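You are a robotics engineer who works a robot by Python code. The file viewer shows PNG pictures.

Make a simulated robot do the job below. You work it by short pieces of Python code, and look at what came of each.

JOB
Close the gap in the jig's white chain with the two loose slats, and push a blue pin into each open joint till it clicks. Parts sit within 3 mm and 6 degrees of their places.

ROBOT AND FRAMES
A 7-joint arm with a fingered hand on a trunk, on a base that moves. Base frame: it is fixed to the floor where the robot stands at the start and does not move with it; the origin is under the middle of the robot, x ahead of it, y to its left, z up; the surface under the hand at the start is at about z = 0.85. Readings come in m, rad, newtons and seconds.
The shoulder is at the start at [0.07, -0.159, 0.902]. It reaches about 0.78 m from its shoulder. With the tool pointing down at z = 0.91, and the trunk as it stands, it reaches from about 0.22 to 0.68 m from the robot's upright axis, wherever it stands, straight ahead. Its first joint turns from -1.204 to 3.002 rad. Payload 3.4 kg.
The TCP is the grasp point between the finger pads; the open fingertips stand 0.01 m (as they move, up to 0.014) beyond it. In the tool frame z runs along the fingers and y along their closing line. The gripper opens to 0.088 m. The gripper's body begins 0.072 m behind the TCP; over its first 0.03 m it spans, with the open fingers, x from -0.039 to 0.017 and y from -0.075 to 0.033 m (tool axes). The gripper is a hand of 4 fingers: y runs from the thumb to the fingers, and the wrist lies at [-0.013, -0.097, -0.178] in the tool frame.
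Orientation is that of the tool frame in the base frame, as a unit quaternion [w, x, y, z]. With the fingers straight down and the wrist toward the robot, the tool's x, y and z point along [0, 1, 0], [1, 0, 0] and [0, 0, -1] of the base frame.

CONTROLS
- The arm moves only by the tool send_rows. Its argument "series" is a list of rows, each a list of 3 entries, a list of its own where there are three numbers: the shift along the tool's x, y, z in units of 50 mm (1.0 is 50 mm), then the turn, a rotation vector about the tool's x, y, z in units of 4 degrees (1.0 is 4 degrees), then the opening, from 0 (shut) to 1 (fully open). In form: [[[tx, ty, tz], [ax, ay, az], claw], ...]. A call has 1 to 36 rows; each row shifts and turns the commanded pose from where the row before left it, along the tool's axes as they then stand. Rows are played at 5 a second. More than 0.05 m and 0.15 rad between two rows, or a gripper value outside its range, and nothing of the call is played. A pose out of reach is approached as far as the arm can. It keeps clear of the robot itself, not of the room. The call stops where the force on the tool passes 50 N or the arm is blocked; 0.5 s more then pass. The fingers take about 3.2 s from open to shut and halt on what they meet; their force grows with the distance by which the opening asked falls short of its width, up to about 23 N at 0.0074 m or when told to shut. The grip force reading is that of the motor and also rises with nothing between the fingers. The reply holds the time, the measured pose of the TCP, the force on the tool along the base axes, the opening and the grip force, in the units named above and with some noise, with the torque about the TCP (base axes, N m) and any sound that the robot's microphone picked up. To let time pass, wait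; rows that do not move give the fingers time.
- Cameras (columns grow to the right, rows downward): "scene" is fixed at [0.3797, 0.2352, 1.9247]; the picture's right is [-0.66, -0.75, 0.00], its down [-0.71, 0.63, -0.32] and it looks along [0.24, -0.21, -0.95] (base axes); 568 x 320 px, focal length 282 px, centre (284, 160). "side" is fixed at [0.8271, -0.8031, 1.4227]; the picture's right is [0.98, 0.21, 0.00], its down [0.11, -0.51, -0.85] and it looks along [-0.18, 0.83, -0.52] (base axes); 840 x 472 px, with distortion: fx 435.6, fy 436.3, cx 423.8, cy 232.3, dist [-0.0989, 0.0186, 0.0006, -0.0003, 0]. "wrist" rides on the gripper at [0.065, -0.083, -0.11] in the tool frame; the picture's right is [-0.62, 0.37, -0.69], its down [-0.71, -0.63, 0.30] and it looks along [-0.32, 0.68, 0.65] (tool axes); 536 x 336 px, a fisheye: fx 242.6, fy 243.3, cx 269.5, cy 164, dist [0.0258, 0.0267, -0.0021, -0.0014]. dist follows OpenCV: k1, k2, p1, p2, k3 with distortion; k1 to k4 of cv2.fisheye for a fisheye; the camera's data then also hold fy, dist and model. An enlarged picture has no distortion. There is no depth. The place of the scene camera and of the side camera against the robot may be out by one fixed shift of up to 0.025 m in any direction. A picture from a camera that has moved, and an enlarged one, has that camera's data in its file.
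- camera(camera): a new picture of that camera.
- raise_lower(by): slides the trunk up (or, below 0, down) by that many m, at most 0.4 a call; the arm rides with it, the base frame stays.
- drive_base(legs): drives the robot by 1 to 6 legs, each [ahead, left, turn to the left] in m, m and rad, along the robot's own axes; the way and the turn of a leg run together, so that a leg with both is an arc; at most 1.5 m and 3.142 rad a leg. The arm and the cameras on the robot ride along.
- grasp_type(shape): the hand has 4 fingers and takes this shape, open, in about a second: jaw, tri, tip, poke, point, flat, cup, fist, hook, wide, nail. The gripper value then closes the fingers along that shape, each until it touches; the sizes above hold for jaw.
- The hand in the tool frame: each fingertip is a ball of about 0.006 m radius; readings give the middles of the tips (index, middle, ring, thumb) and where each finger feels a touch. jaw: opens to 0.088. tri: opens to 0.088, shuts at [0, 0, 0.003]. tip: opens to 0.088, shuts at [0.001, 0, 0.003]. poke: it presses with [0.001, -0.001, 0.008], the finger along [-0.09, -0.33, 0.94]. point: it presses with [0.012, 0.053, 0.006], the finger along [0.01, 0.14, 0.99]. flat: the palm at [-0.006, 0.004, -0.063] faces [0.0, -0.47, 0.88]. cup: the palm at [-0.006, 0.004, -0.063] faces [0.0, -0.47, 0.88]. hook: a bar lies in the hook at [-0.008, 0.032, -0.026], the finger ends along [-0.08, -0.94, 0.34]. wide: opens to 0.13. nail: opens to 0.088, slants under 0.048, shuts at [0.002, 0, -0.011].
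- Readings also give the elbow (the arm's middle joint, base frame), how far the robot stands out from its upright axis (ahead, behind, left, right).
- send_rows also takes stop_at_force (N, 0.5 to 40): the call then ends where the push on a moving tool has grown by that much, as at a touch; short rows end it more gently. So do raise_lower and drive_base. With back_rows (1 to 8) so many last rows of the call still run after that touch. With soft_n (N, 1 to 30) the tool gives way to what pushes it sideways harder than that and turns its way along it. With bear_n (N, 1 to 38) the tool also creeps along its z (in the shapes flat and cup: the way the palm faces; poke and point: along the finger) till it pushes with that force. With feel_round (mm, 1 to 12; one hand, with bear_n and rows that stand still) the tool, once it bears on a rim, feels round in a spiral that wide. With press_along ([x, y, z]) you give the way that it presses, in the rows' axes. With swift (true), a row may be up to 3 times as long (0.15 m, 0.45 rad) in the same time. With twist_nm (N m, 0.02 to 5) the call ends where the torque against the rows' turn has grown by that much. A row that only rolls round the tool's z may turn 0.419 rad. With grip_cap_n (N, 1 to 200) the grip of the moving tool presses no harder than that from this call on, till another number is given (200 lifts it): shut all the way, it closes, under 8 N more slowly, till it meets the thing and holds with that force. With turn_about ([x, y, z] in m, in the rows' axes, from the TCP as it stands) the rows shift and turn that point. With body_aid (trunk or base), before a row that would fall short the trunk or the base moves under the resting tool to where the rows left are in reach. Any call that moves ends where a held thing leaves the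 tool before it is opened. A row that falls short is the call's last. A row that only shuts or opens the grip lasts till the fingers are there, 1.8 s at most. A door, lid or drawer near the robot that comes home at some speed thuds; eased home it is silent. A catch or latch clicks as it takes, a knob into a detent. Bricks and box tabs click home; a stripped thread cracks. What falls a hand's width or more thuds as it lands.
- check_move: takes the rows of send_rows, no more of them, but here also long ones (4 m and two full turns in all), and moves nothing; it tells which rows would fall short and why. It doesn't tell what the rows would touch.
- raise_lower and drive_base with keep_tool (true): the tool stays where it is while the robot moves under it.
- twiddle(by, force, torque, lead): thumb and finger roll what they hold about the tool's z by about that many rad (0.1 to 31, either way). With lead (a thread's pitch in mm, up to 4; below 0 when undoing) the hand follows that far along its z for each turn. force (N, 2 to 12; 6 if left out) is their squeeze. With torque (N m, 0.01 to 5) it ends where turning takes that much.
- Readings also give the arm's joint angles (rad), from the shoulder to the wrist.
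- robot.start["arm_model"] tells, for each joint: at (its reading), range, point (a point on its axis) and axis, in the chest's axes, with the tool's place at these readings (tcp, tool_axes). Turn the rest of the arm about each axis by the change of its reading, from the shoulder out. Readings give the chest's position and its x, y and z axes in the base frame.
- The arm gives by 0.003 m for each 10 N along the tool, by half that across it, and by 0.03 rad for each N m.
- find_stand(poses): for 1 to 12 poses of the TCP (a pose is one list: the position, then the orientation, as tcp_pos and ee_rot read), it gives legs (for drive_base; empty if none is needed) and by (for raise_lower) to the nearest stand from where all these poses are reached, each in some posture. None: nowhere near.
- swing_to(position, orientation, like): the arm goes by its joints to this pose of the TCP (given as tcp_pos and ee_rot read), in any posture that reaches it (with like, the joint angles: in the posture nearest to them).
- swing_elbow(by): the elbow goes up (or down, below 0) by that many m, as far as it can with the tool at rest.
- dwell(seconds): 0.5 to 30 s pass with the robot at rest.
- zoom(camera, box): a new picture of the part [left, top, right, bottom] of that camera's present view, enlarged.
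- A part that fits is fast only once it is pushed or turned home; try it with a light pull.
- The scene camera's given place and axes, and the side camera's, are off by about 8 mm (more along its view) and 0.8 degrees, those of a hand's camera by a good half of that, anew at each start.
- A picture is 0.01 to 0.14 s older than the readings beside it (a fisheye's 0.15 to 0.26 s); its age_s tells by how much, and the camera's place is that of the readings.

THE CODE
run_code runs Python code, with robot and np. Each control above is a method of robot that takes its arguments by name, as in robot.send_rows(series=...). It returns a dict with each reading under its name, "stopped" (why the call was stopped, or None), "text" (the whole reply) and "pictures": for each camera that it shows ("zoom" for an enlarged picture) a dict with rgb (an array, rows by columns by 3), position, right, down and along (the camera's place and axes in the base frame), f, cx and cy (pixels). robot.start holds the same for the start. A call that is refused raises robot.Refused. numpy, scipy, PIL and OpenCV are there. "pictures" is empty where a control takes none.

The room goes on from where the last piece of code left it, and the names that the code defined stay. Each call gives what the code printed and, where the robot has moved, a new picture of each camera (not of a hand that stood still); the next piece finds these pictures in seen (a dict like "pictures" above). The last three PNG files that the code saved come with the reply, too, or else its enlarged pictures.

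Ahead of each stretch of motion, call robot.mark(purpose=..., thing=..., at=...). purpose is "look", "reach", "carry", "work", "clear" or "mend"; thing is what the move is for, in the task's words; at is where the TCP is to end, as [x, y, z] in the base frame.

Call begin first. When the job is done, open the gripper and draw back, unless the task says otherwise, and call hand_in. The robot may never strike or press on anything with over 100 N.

Request:
begin()

```text
The code runs in /workdir/runs/start0.
time_s: 0.0
tcp_pos: [0.4421, -0.1239, 1.2192]
ee_rot: [-0.001, 0.707, 0.707, 0.0]
contact_force: [-0.2, -0.6, 0.5]
ft_torque: [-0.01, 0.0, -0.01]
width: 0.0875
grasp_force: 0.0
shape: jaw
fingertips: [[0.0048, 0.0487, 0.002], [-0.0085, 0.0494, 0.0025], [-0.0222, 0.0498, 0.0001], [0.0003, -0.0506, 0.0009]]
joint angles: [2.7, 0.218, 1.335, 0.525, 1.92, 1.916, -2.831]
elbow: [0.1938, -0.1908, 1.1495]
trunk travel left (down, up): [-0.524, 0.316]
robot x, y, heading: [0.0002, 0.0016, 0.0]
stands out: [0.505, 0.225, 0.226, 0.259]
chest position: [-0.0012, -0.0009, 0.9025]
chest axes: [[1.0, 0.0, -0.0003], [0.0, 1.0, 0.0009], [0.0003, -0.0009, 1.0]]
at 0 s; pictures: scene, wrist, side
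```

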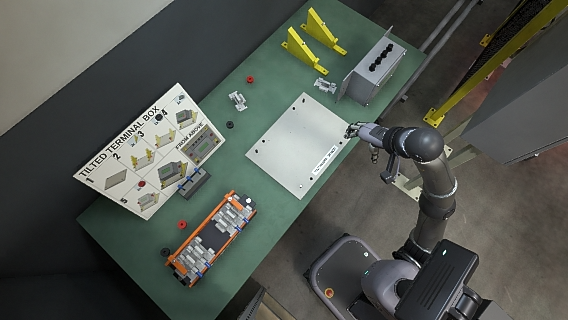

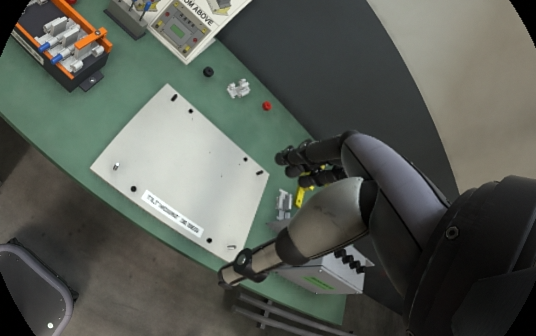

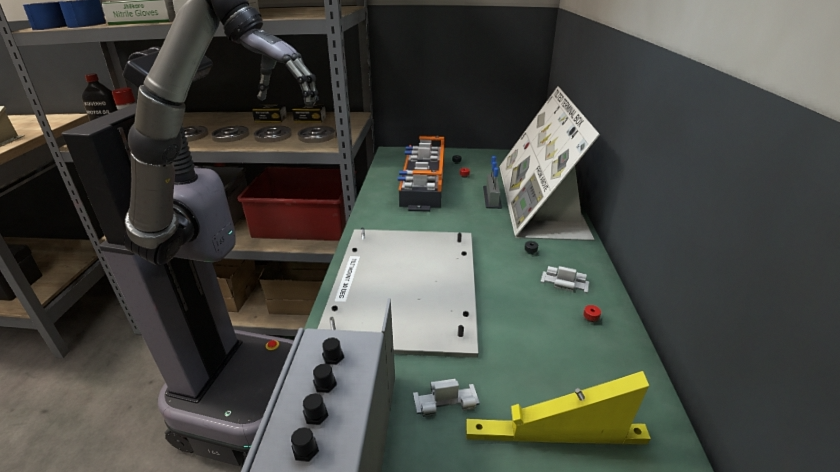

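```python
from PIL import Image
print(robot.start.keys())
print(robot.start['arm_model'])
def Z(cam, box, name):
    r = robot.zoom(camera=cam, box=box)
    p = r['pictures']['zoom']
    Image.fromarray(p['rgb']).save(name)
    print(name, p['rgb'].shape, {k:v for k,v in p.items() if k!='rgb'})
    return p
z1=Z('scene',[150,170,280,300],'z1.png')
z2=Z('side',[380,120,520,220],'z2.png')
z3=Z('scene',[160,150,230,210],'z3.png')
```

```text
dict_keys(['stopped', 'text', 'time_s', 'tcp_pos', 'ee_rot', 'contact_force', 'ft_torque', 'width', 'grasp_force', 'shape', 'fingertips', 'joint angles', 'elbow', 'trunk travel left (down, up)', 'robot x, y, heading', 'stands out', 'chest position', 'chest axes', 'pictures', 'arm_model'])
{'at': [2.69968, 0.21886, 1.33518, 0.525, 1.91916, 1.91567, -2.83092], 'range': [[-1.15192, 2.96706], [-0.40143, 2.56563], [-2.56563, 2.56563], [0.03491, 2.51327], [-2.86234, 2.86234], [-2.00713, 2.00713], [-3.00197, 3.00197]], 'point': [[0.0697, -0.0913, 0.0004], [0.0697, -0.158, 0.0004], [0.1047, -0.1762, 0.0745], [0.195, -0.1914, 0.2499], [0.2414, -0.191, 0.336], [0.3431, -0.1337, 0.4968], [0.3762, -0.1337, 0.4529]], 'axis': [[0.0, -1.0, 0.0009], [0.9041, -0.0004, -0.4273], [0.4171, -0.2164, 0.8827], [-0.8575, 0.2283, 0.4611], [0.5119, 0.2884, 0.8092], [-0.2441, 0.952, -0.1849], [0.602, -0.0007, -0.7985]], 'slides': [False, False, False, False, False, False, False], 'tcp': [0.4401, -0.1212, 0.319], 'tool_axes': [[0.0, 1.0, -0.0008], [1.0, 0.0, 0.0003], [0.0003, -0.0008, -1.0]]}
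z1.png (320, 568, 3) {'position': array([0.3797, 0.2352, 1.9247]), 'right': array([-0.663 , -0.7486,  0.    ]), 'down': array([-0.7088,  0.6278, -0.3215]), 'along': array([ 0.2407, -0.2132, -0.9469]), 'f': 694.0, 'cx': 453.8, 'cy': -24.6, 'age_s': 0.021}
z2.png (475, 840, 3) {'position': array([ 0.8271, -0.8031,  1.4227]), 'right': array([0.9781, 0.208 , 0.    ]), 'down': array([ 0.1091, -0.5132, -0.8513]), 'along': array([-0.1771,  0.8327, -0.5247]), 'f': 2042.0, 'cx': 295.1, 'cy': 531.8, 'age_s': 0.024}
z3.png (320, 568, 3) {'position': array([0.3797, 0.2352, 1.9247]), 'right': array([-0.663 , -0.7486,  0.    ]), 'down': array([-0.7088,  0.6278, -0.3215]), 'along': array([ 0.2407, -0.2132, -0.9469]), 'f': 1503.6, 'cx': 758.7, 'cy': 53.3, 'age_s': 0.021}
at 0 s; pictures: z1.png, z2.png, z3.png
```

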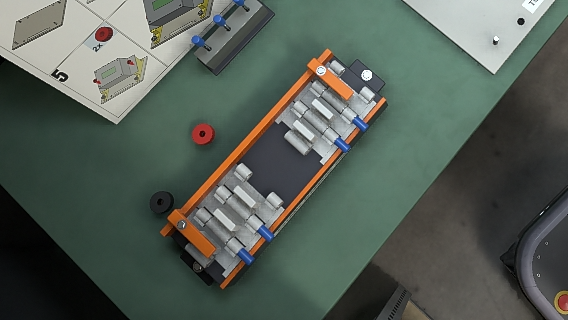

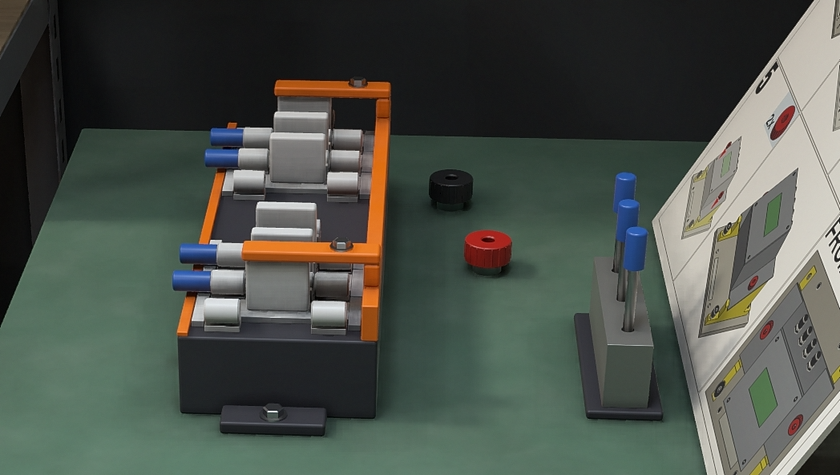

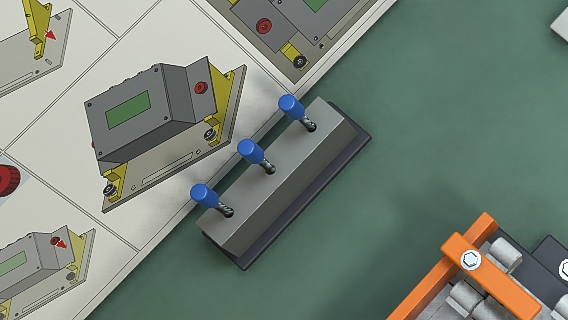

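```python
def ZZ(cam, box, name, s=2):
    r = robot.zoom(camera=cam, box=box)
    p = r['pictures']['zoom']
    im=Image.fromarray(p['rgb'])
    im.resize((im.width*s,im.height*s),Image.LANCZOS).save(name)
    print(name, p['rgb'].shape, {k:v for k,v in p.items() if k in('f','cx','cy')})
    return p
sA=ZZ('scene',[185,190,280,243],'z1.png')
sB=ZZ('scene',[150,230,245,283],'z2.png')
sC=ZZ('side',[360,133,500,212],'z3.png')
```

```text
z1.png (320, 568, 3) {'f': 1685.6, 'cx': 591.9, 'cy': -177.8}
z2.png (320, 568, 3) {'f': 1685.6, 'cx': 801.2, 'cy': -417.0}
z3.png (475, 840, 3) {'f': 2591.7, 'cx': 382.4, 'cy': 595.0}
at 0 s; pictures: z1.png, z2.png, z3.png
```

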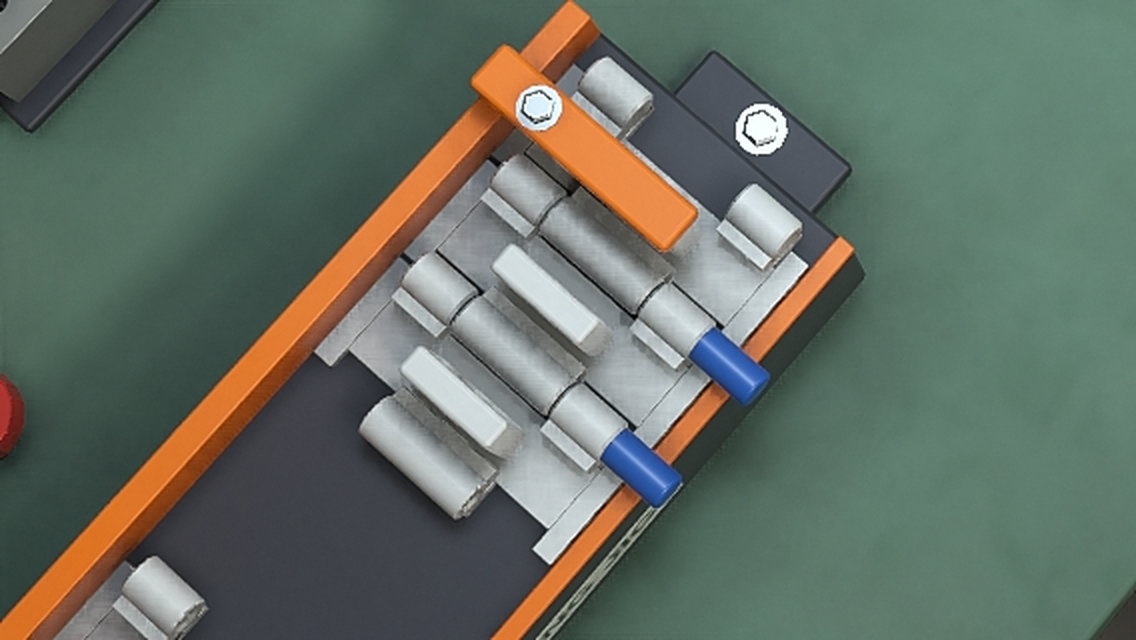

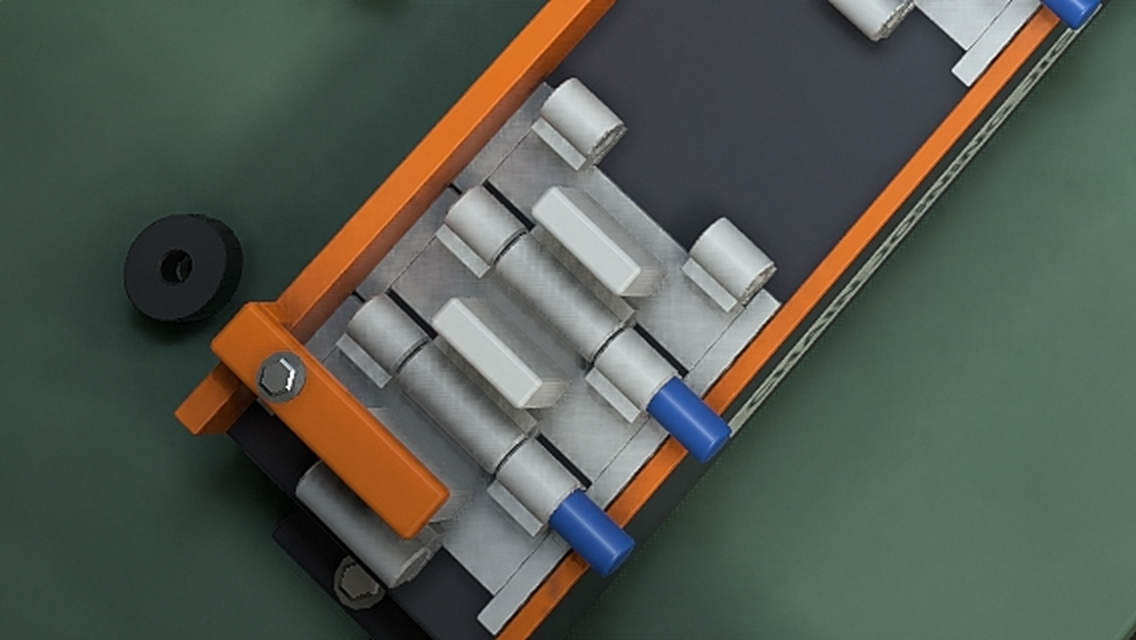

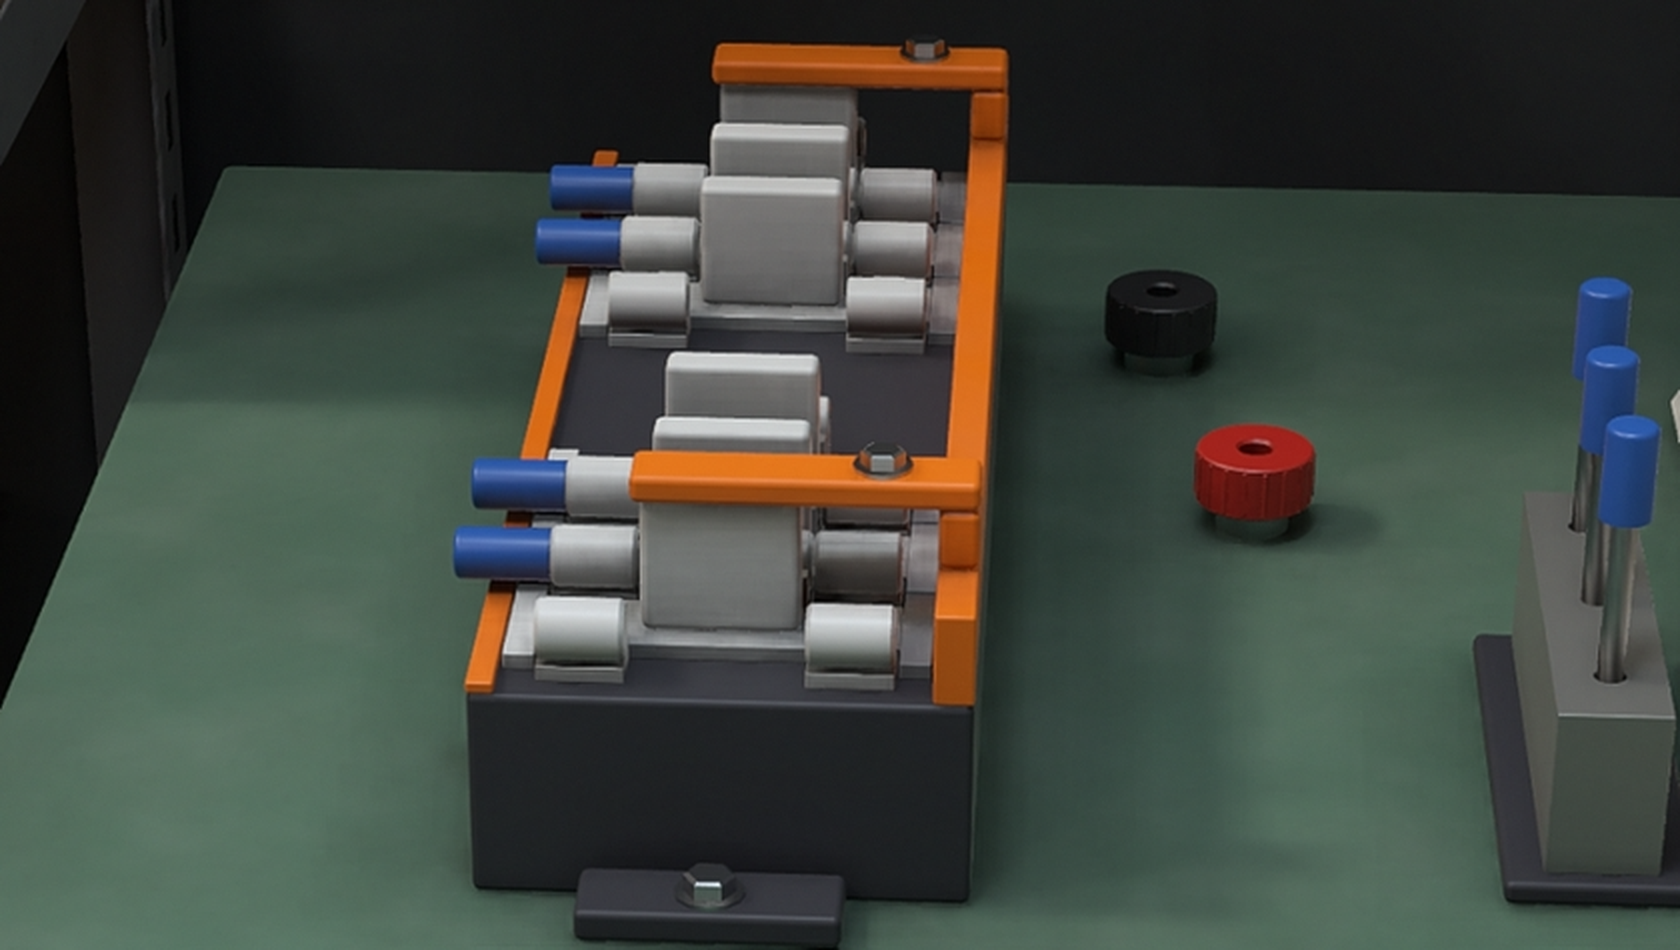

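```python
s1side=ZZ('side',[495,240,635,319],'z1.png',1)
s2side=ZZ('side',[378,357,518,436],'z2.png',1)
s1sc=robot.zoom(camera='scene',box=[190,75,285,128])['pictures']['zoom']
s2sc=robot.zoom(camera='scene',box=[278,60,373,113])['pictures']['zoom']
im=Image.fromarray(np.vstack([s1sc['rgb'],s2sc['rgb']])); im.resize((im.width*2,im.height*2),Image.LANCZOS).save('z3.png')
for p in (s1sc,s2sc): print({k:v for k,v in p.items() if k in('f','cx','cy')})
```

```text
z1.png (475, 840, 3) {'f': 2511.2, 'cx': -411.9, 'cy': -41.2}
z2.png (475, 840, 3) {'f': 2486.3, 'cx': 277.3, 'cy': -716.6}
{'f': 1685.6, 'cx': 562.0, 'cy': 509.8}
{'f': 1685.6, 'cx': 35.9, 'cy': 599.5}
at 0 s; pictures: z1.png, z2.png, z3.png
```

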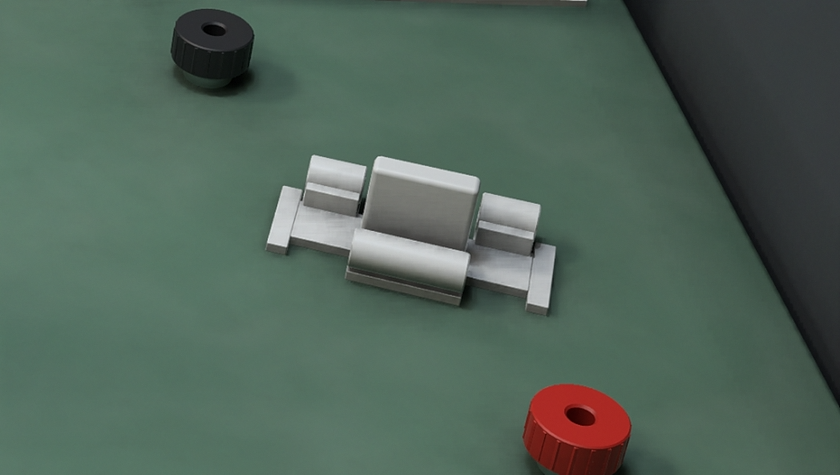

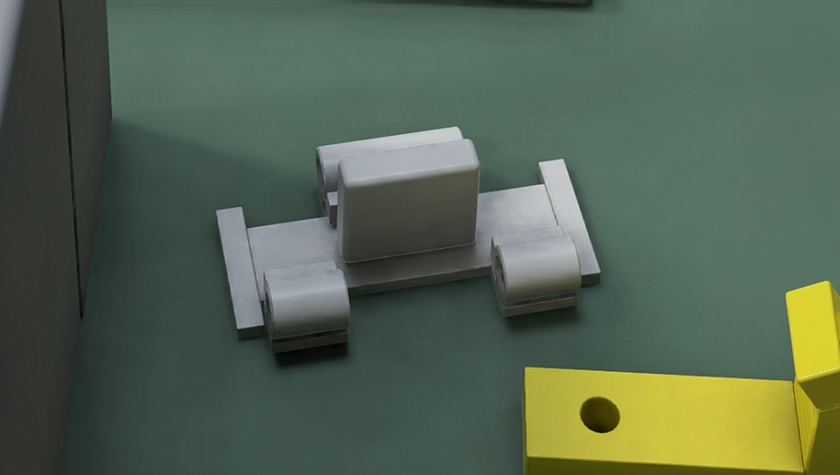

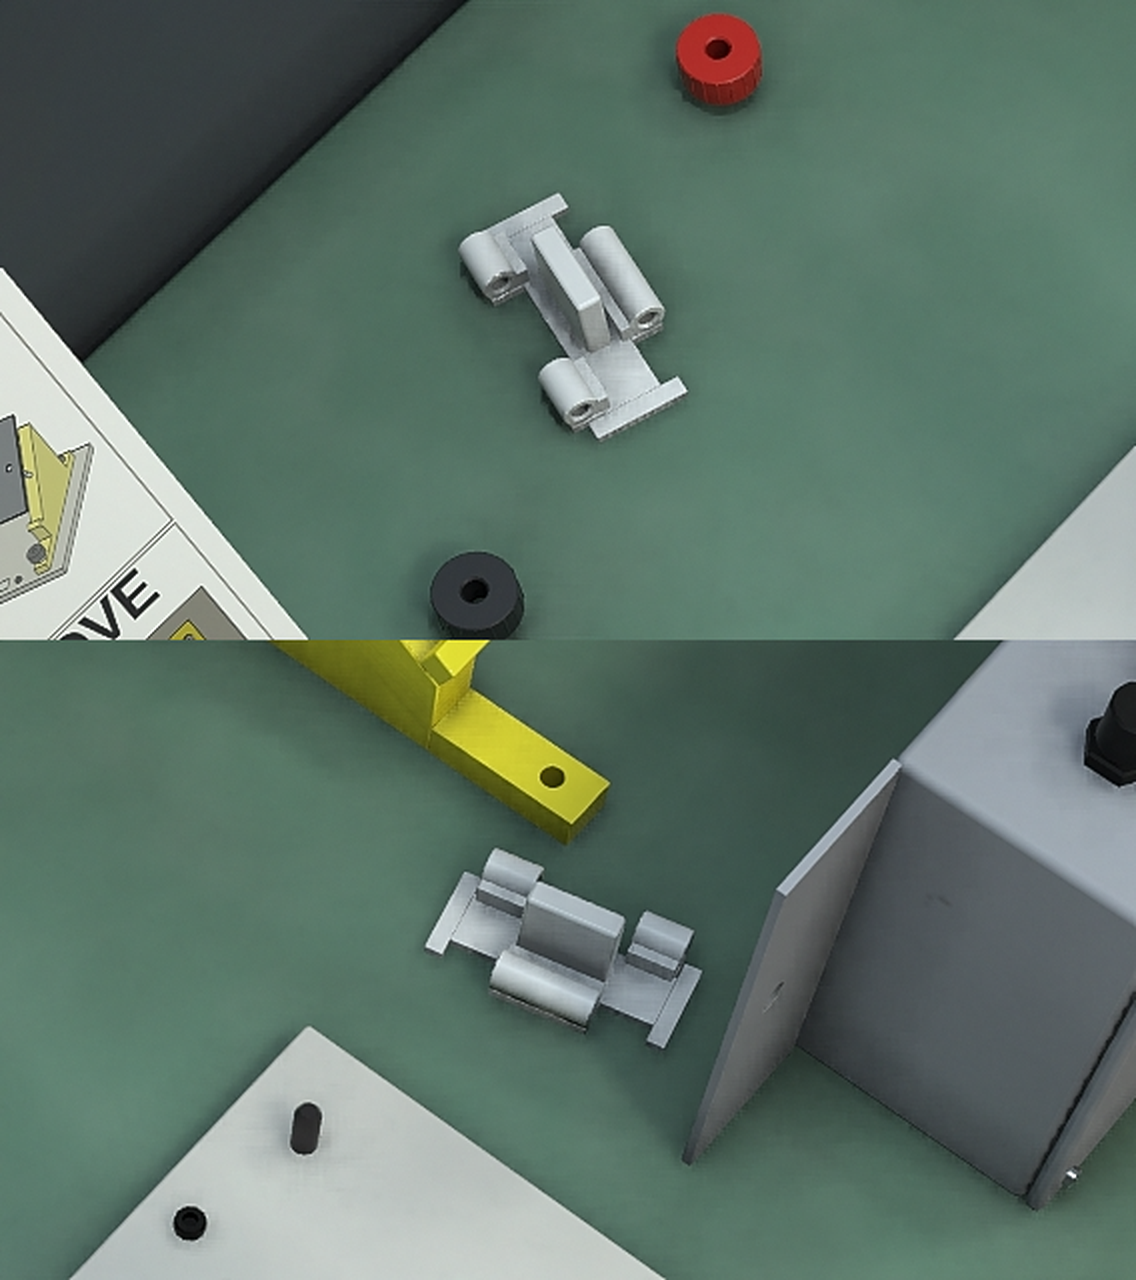

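```python
def ZZ(cam, box, name=None, s=2):
    r = robot.zoom(camera=cam, box=box)
    p = r['pictures']['zoom']
    im=Image.fromarray(p['rgb'])
    if name: im.resize((int(im.width*s),int(im.height*s)),Image.LANCZOS).save(name)
    print(name, p['rgb'].shape, {k:v for k,v in p.items() if k!='rgb'})
    return p
wA=ZZ('wrist',[10,0,170,100],'z1.png')
wB=ZZ('wrist',[80,70,320,270],'z2.png')
wC=ZZ('wrist',[195,60,285,116],'z3.png')
print({k:v for k,v in robot.start['pictures']['wrist'].items() if k!='rgb'})
```

```text
z1.png (536, 536, 3) {'position': array([ 0.3579, -0.0576,  1.3301]), 'right': array([ 0.3687, -0.6209,  0.6917]), 'down': array([-0.6299, -0.7142, -0.3053]), 'along': array([ 0.6836, -0.3231, -0.6545]), 'f': 288.0, 'cx': 617.5, 'cy': 617.5, 'age_s': 0.197}
z2.png (536, 536, 3) {'position': array([ 0.3579, -0.0576,  1.3301]), 'right': array([ 0.3687, -0.6209,  0.6917]), 'down': array([-0.6299, -0.7142, -0.3053]), 'along': array([ 0.6836, -0.3231, -0.6545]), 'f': 428.7, 'cx': 439.7, 'cy': 252.2, 'age_s': 0.197}
z3.png (536, 536, 3) {'position': array([ 0.3579, -0.0576,  1.3301]), 'right': array([ 0.3687, -0.6209,  0.6917]), 'down': array([-0.6299, -0.7142, -0.3053]), 'along': array([ 0.6836, -0.3231, -0.6545]), 'f': 1329.7, 'cx': 445.7, 'cy': 711.0, 'age_s': 0.197}
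{'position': array([ 0.3579, -0.0576,  1.3301]), 'right': array([ 0.3687, -0.6209,  0.6917]), 'down': array([-0.6299, -0.7142, -0.3053]), 'along': array([ 0.6836, -0.3231, -0.6545]), 'f': 242.6, 'cx': 269.5, 'cy': 164.0, 'fy': 243.3, 'dist': array([ 0.0258,  0.0267, -0.0021, -0.0014]), 'model': 'fisheye', 'age_s': 0.197}
at 0 s; pictures: z1.png, z2.png, z3.png
```

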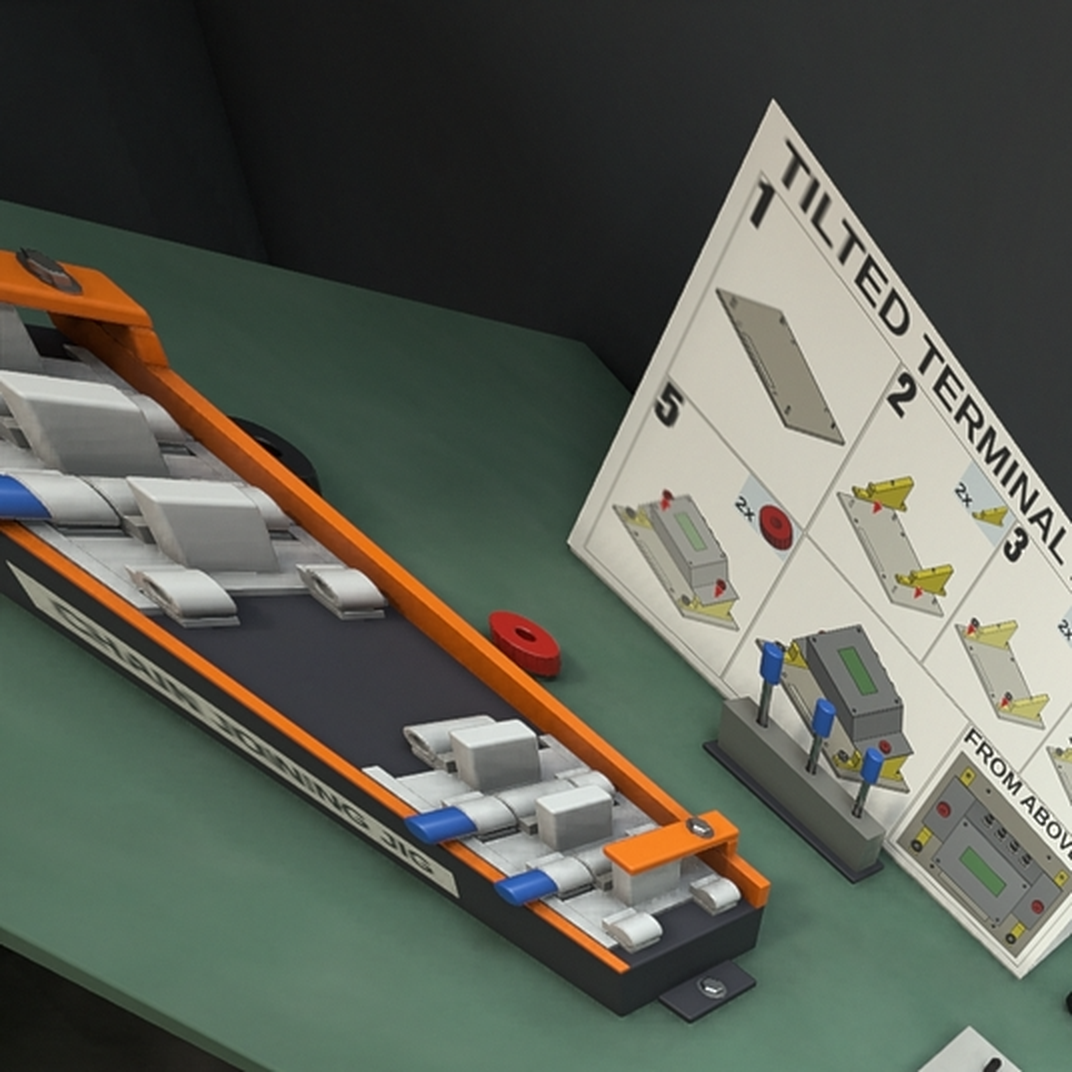

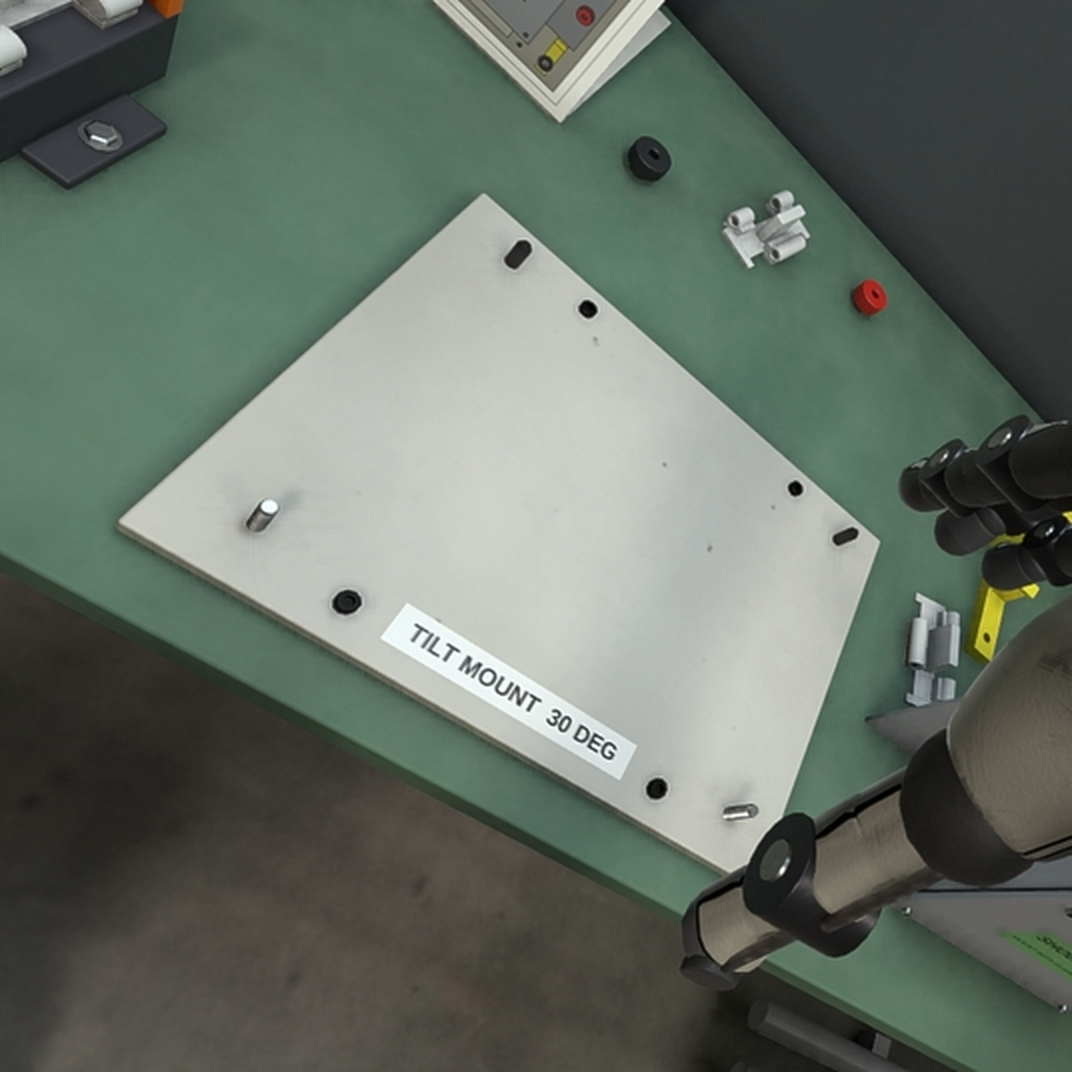

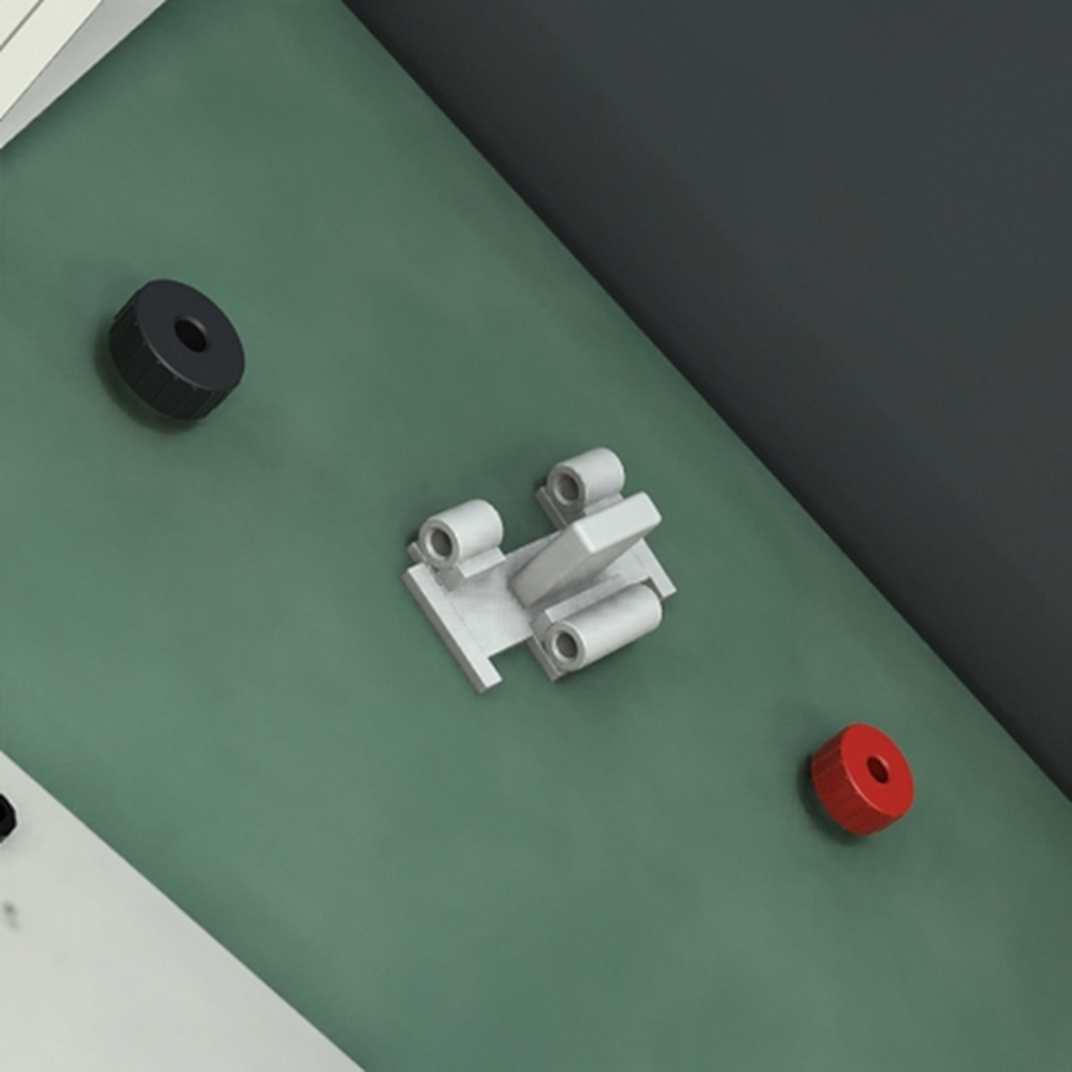

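```python
scP=ZZ('scene',[205,85,395,203],'z1.png')
siP=ZZ('side',[300,215,620,365],'z2.png',1.5)
scH=ZZ('scene',[320,110,415,170],'z3.png')
```

```text
z1.png (320, 568, 3) {'position': array([0.3797, 0.2352, 1.9247]), 'right': array([-0.663 , -0.7486,  0.    ]), 'down': array([-0.7088,  0.6278, -0.3215]), 'along': array([ 0.2407, -0.2132, -0.9469]), 'f': 764.5, 'cx': 240.6, 'cy': 203.4, 'age_s': 0.021}
z2.png (475, 840, 3) {'position': array([ 0.8271, -0.8031,  1.4227]), 'right': array([0.9781, 0.208 , 0.    ]), 'down': array([ 0.1091, -0.5132, -0.8513]), 'along': array([-0.1771,  0.8327, -0.5247]), 'f': 1115.7, 'cx': 322.4, 'cy': 85.2, 'age_s': 0.024}
z3.png (320, 568, 3) {'position': array([0.3797, 0.2352, 1.9247]), 'right': array([-0.663 , -0.7486,  0.    ]), 'down': array([-0.7088,  0.6278, -0.3215]), 'along': array([ 0.2407, -0.2132, -0.9469]), 'f': 1503.6, 'cx': -161.3, 'cy': 266.7, 'age_s': 0.021}
at 0 s; pictures: z1.png, z2.png, z3.png
```

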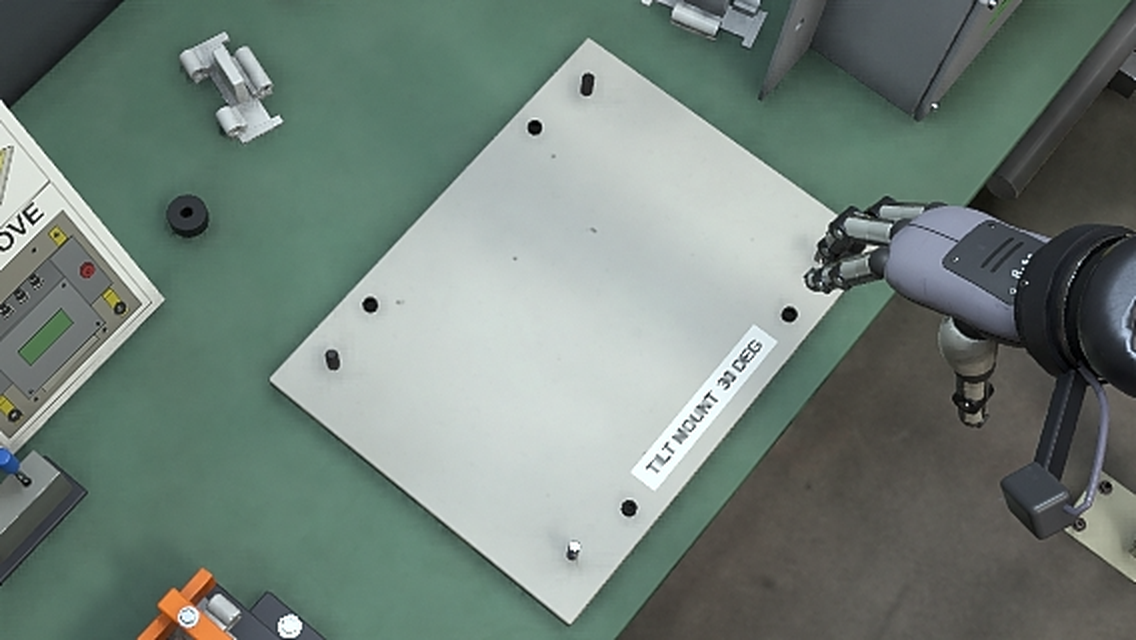

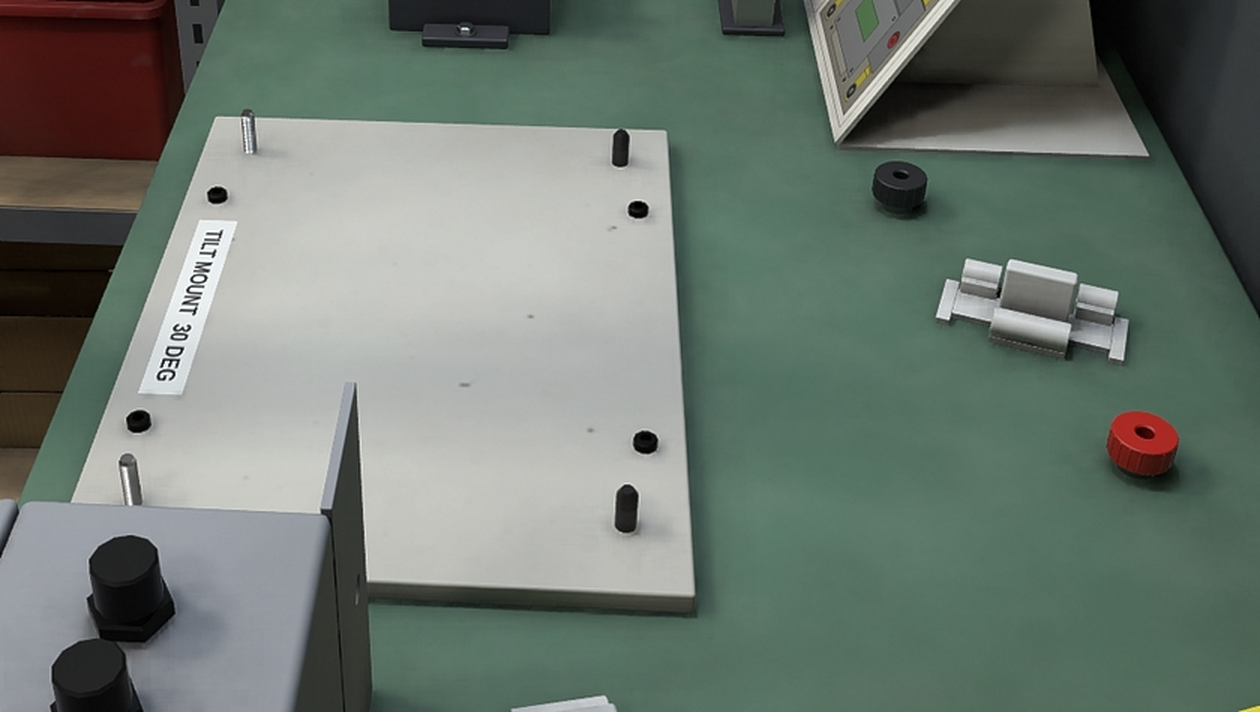

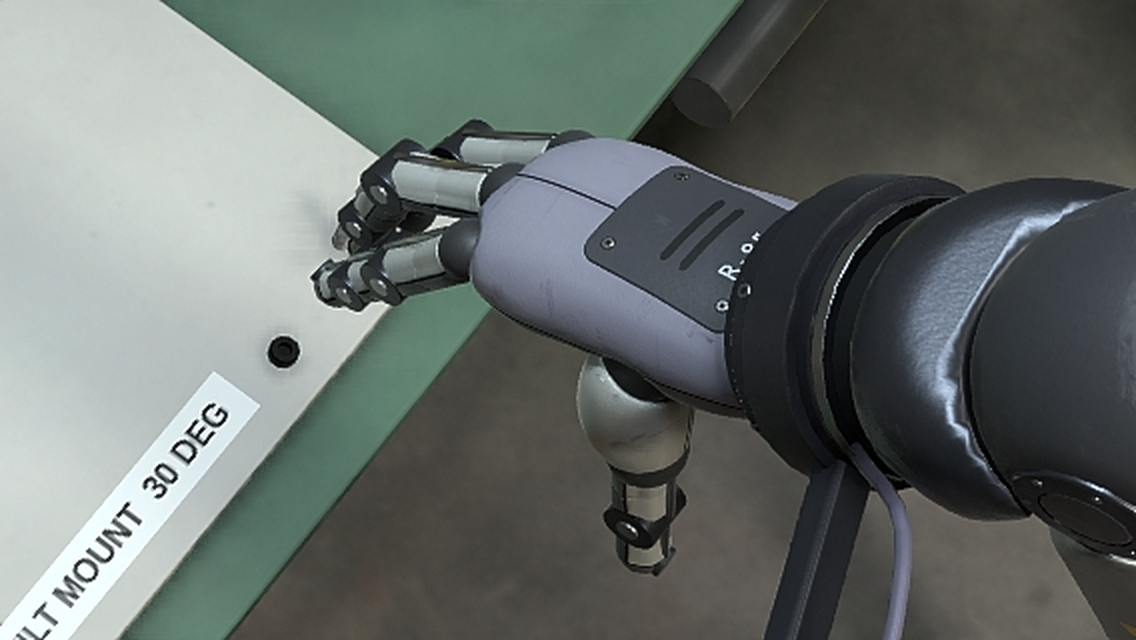

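```python
siH=ZZ('side',[180,0,380,120],'z1.png',1.5)
siR=ZZ('side',[0,0,500,472],'z2.png',1.5)
scR=ZZ('scene',[180,100,568,320],'z3.png',2)
```

```text
z1.png (475, 840, 3) {'position': array([ 0.8271, -0.8031,  1.4227]), 'right': array([0.9781, 0.208 , 0.    ]), 'down': array([ 0.1091, -0.5132, -0.8513]), 'along': array([-0.1771,  0.8327, -0.5247]), 'f': 1548.6, 'cx': 958.4, 'cy': 876.1, 'age_s': 0.024}
z2.png (475, 840, 3) {'position': array([ 0.8271, -0.8031,  1.4227]), 'right': array([0.9781, 0.208 , 0.    ]), 'down': array([ 0.1091, -0.5132, -0.8513]), 'along': array([-0.1771,  0.8327, -0.5247]), 'f': 391.1, 'cx': 429.8, 'cy': 233.9, 'age_s': 0.024}
z3.png (320, 568, 3) {'position': array([0.3797, 0.2352, 1.9247]), 'right': array([-0.663 , -0.7486,  0.    ]), 'down': array([-0.7088,  0.6278, -0.3215]), 'along': array([ 0.2407, -0.2132, -0.9469]), 'f': 410.1, 'cx': 154.9, 'cy': 87.3, 'age_s': 0.021}
at 0 s; pictures: z1.png, z2.png, z3.png
```

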